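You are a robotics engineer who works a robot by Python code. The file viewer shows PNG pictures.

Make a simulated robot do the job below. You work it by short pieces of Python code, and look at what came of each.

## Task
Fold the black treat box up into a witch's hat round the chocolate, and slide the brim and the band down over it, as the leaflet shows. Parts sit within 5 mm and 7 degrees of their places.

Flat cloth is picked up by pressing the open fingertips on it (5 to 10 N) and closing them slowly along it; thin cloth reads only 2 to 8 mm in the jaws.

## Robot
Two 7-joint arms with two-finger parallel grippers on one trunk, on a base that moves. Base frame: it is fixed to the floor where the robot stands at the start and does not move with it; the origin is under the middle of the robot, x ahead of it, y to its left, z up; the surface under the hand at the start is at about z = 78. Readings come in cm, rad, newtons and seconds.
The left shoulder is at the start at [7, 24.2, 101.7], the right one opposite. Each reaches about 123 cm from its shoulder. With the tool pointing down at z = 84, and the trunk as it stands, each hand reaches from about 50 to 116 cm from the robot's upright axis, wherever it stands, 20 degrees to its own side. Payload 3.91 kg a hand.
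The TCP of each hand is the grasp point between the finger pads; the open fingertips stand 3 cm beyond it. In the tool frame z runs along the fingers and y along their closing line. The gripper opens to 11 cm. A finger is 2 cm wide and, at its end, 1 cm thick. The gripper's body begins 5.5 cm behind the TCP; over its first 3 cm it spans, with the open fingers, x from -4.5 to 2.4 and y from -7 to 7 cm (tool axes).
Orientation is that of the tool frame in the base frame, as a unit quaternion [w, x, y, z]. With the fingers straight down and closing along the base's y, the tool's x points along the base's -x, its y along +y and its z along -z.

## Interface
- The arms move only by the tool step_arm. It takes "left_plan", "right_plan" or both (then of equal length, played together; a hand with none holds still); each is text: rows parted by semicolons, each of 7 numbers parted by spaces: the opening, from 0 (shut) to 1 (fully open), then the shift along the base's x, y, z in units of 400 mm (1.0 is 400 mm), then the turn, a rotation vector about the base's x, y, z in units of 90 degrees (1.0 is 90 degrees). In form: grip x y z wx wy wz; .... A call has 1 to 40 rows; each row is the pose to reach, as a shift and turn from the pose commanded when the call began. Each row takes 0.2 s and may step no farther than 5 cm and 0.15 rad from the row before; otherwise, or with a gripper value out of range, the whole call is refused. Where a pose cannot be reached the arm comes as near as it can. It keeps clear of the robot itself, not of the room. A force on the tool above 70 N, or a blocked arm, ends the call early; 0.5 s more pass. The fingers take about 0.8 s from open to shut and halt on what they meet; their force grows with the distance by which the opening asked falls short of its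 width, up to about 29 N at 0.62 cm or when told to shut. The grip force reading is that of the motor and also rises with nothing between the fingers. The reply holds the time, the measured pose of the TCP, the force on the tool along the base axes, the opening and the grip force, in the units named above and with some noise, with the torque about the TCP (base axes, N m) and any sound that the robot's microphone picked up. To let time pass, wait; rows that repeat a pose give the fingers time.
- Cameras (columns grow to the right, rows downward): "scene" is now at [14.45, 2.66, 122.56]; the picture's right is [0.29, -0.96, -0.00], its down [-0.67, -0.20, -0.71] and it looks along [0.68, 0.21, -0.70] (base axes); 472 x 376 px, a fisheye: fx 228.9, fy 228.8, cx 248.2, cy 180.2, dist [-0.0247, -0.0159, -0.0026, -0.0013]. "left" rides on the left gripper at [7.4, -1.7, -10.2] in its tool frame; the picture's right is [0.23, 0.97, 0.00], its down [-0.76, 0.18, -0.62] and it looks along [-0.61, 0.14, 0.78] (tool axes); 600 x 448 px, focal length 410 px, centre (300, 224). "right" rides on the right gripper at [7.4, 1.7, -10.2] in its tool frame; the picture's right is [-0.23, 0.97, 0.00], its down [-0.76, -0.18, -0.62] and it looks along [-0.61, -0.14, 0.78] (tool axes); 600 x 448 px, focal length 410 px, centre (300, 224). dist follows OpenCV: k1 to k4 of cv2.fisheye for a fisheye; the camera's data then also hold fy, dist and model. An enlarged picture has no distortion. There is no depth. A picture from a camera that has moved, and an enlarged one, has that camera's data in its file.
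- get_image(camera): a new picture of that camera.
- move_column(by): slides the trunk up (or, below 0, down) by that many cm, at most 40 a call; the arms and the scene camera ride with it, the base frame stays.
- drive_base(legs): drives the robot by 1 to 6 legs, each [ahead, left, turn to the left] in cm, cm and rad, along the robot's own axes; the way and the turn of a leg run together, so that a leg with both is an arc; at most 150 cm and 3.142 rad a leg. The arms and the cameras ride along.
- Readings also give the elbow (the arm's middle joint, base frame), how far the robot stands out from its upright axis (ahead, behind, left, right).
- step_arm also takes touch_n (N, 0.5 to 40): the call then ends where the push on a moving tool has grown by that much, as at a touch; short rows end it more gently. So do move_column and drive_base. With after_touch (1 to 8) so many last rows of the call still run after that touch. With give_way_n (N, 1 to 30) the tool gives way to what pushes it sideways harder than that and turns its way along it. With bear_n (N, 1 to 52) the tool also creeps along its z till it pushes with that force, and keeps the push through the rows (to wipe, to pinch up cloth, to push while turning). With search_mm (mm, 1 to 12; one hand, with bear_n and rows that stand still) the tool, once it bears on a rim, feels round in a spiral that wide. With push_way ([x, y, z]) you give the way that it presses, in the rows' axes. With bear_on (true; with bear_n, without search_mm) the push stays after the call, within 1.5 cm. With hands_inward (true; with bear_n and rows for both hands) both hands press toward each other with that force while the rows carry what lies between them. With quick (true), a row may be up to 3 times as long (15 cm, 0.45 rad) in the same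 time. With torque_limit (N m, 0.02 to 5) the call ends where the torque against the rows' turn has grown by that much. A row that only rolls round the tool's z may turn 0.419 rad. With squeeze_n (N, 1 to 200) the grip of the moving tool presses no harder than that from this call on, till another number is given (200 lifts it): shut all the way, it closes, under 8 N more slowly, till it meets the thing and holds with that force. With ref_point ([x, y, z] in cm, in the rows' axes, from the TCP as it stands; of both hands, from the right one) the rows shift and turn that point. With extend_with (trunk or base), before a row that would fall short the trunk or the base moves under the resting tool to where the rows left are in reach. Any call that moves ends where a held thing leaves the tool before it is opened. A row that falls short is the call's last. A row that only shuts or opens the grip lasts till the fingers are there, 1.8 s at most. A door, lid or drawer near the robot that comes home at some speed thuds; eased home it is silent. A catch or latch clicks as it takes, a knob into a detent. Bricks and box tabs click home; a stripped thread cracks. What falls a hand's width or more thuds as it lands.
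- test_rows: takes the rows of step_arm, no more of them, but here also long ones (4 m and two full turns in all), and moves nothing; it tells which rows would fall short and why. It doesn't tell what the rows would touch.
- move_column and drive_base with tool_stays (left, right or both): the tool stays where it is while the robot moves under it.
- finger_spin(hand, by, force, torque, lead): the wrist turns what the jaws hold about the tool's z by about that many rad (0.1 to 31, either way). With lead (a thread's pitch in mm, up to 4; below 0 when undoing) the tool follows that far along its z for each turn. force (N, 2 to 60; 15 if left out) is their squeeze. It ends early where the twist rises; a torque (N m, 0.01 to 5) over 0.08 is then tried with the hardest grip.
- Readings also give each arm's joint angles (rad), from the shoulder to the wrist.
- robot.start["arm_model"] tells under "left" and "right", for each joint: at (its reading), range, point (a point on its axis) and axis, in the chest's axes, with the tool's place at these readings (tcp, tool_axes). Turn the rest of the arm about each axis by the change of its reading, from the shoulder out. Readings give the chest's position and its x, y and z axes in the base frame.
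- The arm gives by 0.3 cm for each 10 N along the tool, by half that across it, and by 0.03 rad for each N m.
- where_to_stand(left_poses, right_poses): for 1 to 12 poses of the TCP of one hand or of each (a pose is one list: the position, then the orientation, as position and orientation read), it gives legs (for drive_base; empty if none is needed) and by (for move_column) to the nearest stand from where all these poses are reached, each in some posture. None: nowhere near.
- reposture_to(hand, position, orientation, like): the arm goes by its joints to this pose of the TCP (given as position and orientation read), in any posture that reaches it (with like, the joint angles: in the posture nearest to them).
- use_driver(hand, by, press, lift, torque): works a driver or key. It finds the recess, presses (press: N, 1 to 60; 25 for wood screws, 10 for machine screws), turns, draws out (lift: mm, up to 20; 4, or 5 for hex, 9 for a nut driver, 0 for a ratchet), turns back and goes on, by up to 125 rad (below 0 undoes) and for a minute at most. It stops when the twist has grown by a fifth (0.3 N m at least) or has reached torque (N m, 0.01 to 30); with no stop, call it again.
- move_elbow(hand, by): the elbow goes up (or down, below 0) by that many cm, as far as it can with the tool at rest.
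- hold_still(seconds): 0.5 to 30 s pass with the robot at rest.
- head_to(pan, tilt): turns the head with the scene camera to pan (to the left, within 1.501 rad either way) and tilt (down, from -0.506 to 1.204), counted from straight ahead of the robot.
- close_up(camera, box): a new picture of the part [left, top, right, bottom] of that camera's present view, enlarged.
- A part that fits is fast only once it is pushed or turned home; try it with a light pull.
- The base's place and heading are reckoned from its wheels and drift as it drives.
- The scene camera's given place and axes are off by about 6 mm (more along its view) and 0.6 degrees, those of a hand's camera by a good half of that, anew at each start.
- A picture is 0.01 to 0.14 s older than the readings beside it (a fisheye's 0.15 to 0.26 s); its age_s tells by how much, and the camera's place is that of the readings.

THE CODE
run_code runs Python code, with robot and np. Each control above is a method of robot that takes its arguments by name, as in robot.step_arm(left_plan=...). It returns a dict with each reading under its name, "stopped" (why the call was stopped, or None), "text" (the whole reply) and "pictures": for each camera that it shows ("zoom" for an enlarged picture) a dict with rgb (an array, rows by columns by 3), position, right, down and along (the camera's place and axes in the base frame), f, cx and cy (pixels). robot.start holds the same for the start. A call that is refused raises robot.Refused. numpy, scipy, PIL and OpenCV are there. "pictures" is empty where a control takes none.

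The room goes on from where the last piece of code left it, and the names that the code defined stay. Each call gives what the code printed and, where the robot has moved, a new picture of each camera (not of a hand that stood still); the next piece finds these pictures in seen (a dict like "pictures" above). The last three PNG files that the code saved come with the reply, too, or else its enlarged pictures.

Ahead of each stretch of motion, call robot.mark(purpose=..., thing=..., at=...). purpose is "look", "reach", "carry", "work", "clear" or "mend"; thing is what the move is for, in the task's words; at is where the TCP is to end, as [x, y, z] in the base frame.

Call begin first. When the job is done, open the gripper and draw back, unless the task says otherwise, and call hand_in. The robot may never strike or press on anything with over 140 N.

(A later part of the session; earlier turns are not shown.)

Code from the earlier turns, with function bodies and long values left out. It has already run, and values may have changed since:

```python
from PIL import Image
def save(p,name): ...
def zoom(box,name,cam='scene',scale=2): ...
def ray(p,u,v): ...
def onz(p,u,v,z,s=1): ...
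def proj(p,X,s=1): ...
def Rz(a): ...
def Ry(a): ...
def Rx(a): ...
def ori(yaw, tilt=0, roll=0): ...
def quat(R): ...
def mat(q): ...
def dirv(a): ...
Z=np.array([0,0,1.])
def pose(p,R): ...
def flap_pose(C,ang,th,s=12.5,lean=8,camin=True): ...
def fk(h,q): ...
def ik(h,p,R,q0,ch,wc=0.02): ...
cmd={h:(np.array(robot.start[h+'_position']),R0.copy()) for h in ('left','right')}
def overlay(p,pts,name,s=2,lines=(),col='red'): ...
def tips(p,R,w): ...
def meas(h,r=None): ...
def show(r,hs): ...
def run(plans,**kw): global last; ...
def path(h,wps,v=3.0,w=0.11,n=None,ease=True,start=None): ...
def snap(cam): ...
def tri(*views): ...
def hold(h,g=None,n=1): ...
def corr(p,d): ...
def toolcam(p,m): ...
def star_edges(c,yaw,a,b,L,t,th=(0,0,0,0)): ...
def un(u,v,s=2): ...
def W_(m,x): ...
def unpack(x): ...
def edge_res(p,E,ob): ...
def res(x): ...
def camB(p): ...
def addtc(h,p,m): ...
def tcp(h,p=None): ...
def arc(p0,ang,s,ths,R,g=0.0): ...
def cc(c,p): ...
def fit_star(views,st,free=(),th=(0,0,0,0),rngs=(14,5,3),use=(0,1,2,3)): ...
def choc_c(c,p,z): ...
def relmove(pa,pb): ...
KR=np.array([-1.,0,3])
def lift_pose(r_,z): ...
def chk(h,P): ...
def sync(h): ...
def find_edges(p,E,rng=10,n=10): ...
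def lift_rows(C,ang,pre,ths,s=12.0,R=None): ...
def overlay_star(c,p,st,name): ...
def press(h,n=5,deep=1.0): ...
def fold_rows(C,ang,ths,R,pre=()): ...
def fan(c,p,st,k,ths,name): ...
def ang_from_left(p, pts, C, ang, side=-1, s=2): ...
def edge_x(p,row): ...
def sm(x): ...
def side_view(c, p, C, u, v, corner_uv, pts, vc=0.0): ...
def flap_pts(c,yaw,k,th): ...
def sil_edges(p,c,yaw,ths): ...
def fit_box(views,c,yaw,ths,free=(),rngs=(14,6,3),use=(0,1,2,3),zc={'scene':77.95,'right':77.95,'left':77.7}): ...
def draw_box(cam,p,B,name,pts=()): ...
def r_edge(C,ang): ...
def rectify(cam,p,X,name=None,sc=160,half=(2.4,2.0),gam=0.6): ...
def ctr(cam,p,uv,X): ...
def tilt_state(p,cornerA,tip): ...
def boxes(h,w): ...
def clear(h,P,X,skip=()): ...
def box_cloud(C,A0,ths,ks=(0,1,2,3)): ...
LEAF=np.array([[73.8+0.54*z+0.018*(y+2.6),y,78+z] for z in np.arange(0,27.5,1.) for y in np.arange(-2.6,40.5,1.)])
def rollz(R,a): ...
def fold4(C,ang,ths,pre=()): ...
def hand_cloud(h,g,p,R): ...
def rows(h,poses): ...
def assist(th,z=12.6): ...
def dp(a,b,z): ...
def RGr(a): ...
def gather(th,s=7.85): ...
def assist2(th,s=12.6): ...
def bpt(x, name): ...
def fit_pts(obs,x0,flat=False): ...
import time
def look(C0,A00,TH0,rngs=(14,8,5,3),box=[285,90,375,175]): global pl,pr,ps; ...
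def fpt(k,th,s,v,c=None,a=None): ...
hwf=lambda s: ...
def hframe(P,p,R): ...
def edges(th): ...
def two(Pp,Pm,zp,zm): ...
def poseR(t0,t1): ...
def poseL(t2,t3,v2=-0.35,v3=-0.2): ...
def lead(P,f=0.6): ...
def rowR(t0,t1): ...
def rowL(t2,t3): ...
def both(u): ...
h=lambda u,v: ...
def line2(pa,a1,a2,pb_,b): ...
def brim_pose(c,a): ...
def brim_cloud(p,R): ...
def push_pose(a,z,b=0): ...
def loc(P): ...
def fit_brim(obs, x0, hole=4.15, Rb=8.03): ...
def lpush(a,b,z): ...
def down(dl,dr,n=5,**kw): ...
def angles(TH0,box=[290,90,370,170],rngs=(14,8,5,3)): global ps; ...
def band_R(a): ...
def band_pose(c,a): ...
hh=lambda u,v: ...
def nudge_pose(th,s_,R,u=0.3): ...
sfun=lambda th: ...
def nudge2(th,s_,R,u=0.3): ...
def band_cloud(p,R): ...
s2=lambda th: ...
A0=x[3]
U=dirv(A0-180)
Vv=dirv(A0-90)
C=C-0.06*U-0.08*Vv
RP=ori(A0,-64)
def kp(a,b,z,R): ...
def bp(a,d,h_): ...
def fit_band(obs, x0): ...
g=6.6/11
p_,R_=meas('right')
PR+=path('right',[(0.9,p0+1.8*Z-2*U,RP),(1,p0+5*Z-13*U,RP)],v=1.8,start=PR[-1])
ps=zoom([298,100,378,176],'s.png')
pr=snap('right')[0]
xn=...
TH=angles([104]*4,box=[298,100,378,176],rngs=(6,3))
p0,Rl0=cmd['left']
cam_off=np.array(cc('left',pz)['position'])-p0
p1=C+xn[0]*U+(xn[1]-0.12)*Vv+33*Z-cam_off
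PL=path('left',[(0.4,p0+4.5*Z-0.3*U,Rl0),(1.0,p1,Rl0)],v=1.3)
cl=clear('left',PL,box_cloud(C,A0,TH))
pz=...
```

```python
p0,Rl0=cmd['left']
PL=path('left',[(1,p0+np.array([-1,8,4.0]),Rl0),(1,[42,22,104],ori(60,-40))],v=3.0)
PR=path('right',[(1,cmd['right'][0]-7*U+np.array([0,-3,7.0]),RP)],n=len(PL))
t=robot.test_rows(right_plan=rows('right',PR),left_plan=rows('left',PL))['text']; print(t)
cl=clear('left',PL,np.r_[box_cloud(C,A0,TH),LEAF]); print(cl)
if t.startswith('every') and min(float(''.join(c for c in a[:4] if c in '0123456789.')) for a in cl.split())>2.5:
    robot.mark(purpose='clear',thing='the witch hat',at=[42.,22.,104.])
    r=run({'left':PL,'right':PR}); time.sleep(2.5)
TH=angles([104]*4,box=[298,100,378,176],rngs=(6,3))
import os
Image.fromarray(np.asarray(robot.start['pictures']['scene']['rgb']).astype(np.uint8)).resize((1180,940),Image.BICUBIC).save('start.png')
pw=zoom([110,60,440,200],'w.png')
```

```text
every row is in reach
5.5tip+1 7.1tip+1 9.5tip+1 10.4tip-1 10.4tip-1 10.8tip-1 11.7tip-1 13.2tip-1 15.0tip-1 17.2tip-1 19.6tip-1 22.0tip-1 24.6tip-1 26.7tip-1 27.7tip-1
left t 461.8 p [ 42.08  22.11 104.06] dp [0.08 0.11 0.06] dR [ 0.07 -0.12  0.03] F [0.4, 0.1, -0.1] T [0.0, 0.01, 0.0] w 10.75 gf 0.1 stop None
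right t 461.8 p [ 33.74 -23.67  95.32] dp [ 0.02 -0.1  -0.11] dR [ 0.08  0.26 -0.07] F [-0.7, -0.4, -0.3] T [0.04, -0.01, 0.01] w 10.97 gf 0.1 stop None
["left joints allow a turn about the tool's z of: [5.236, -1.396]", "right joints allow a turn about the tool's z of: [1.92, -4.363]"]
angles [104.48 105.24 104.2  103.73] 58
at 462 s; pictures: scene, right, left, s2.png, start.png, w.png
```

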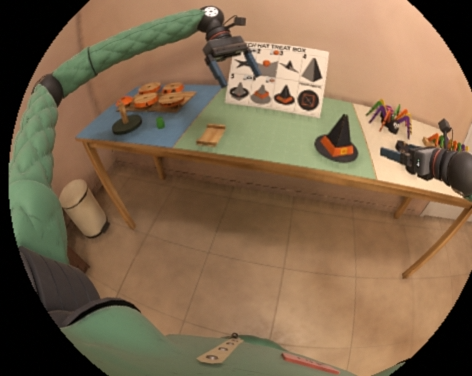

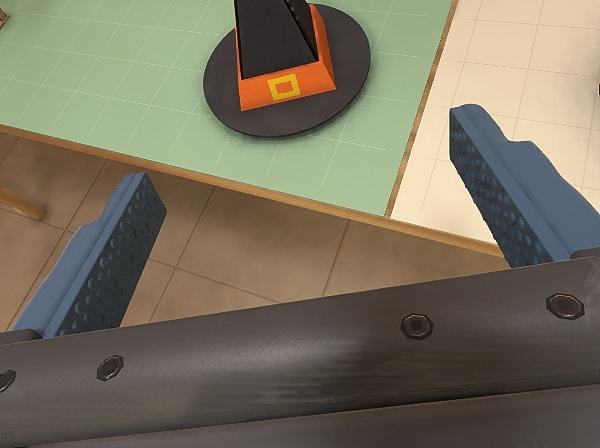

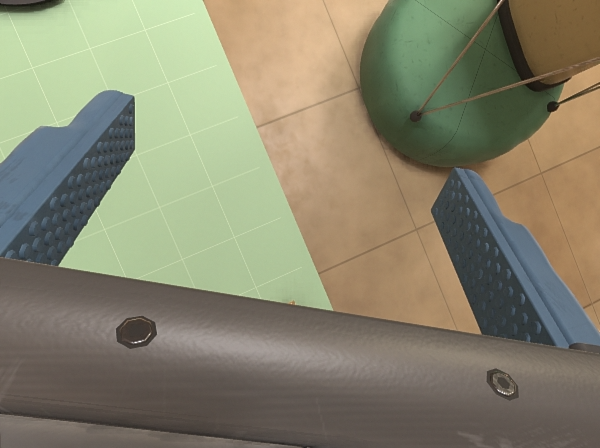

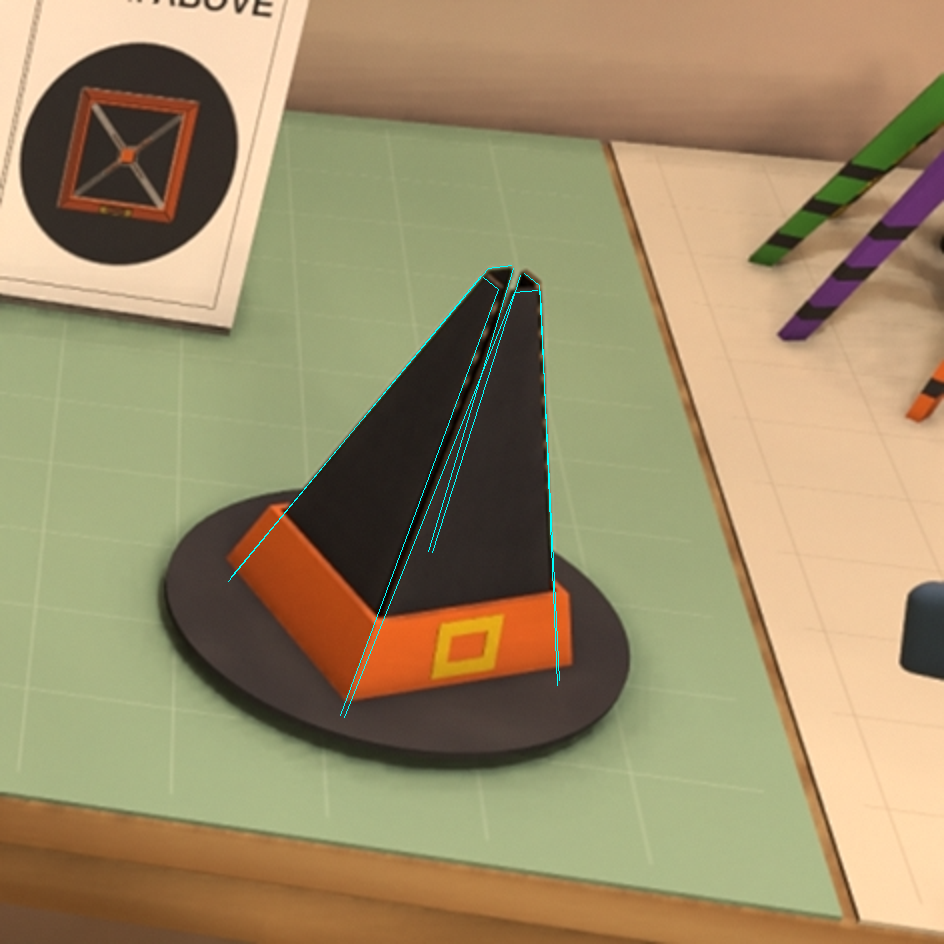

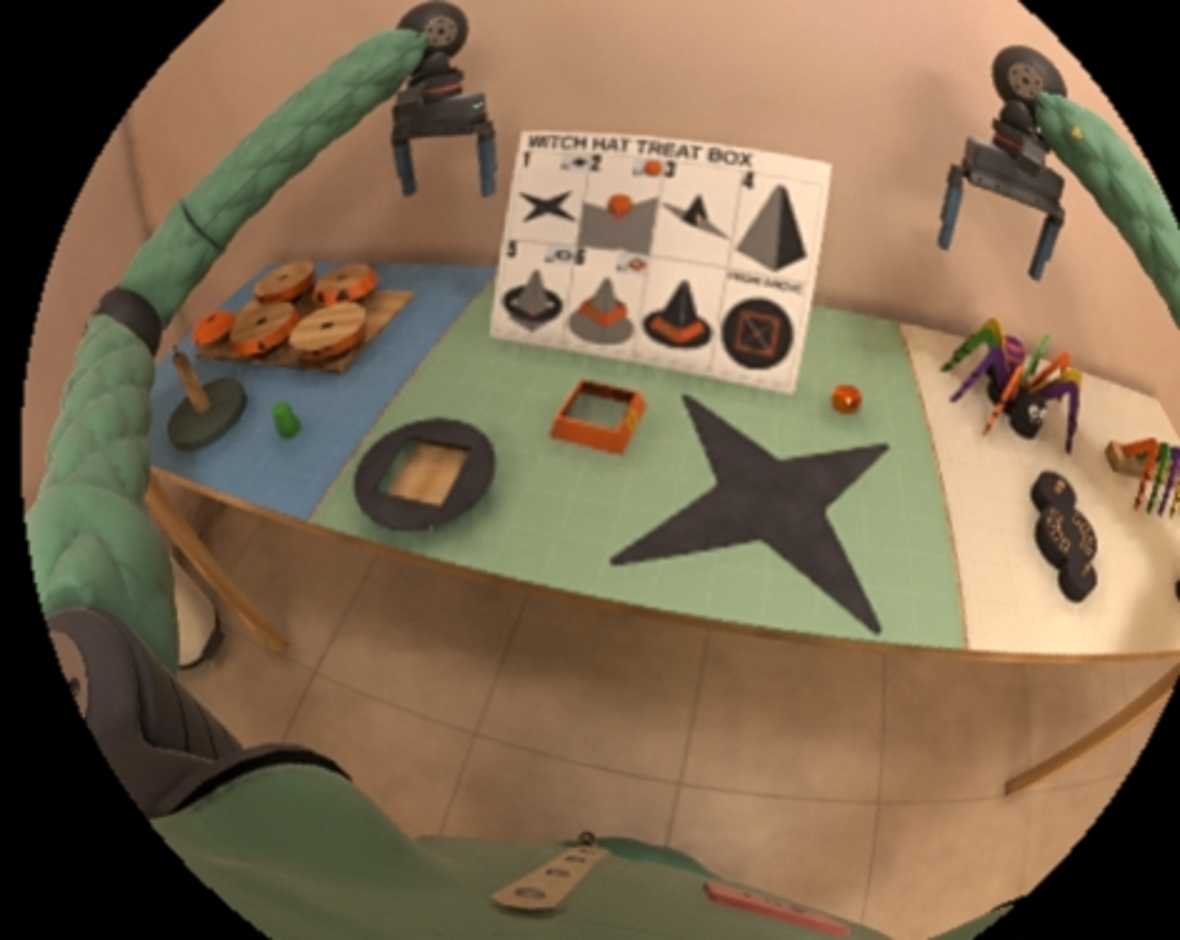

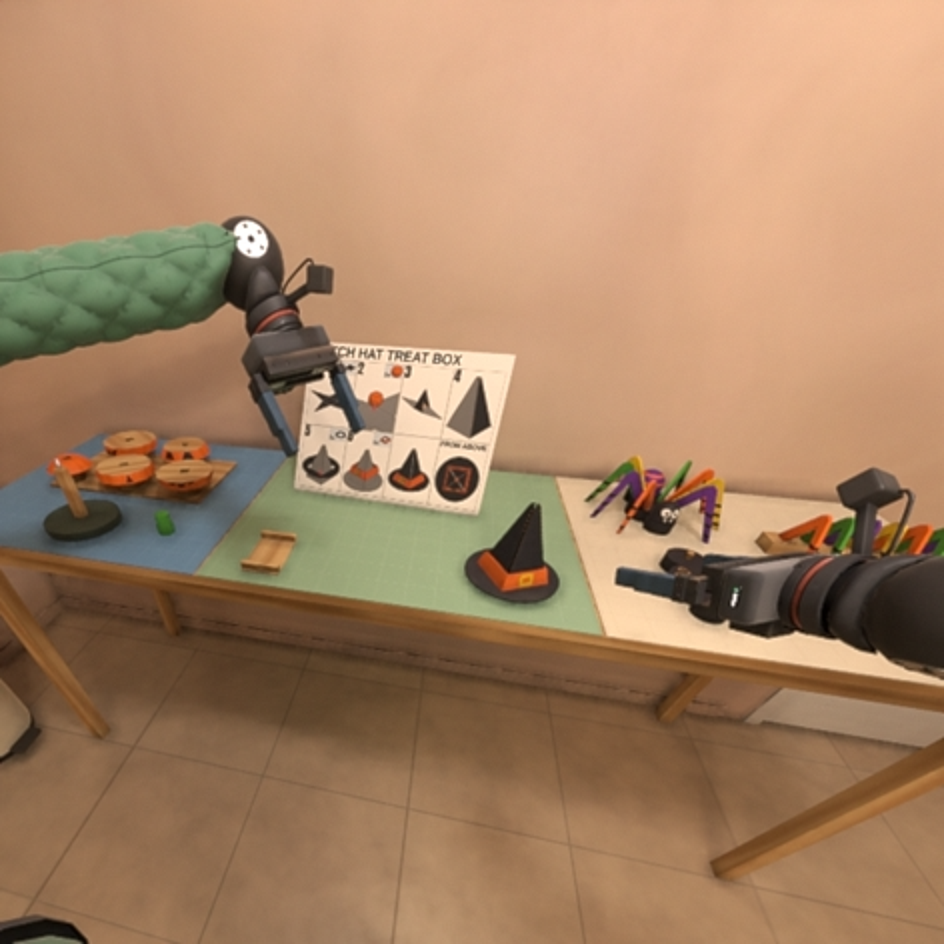

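Request:
hand_in()

```text
Handed in.
```

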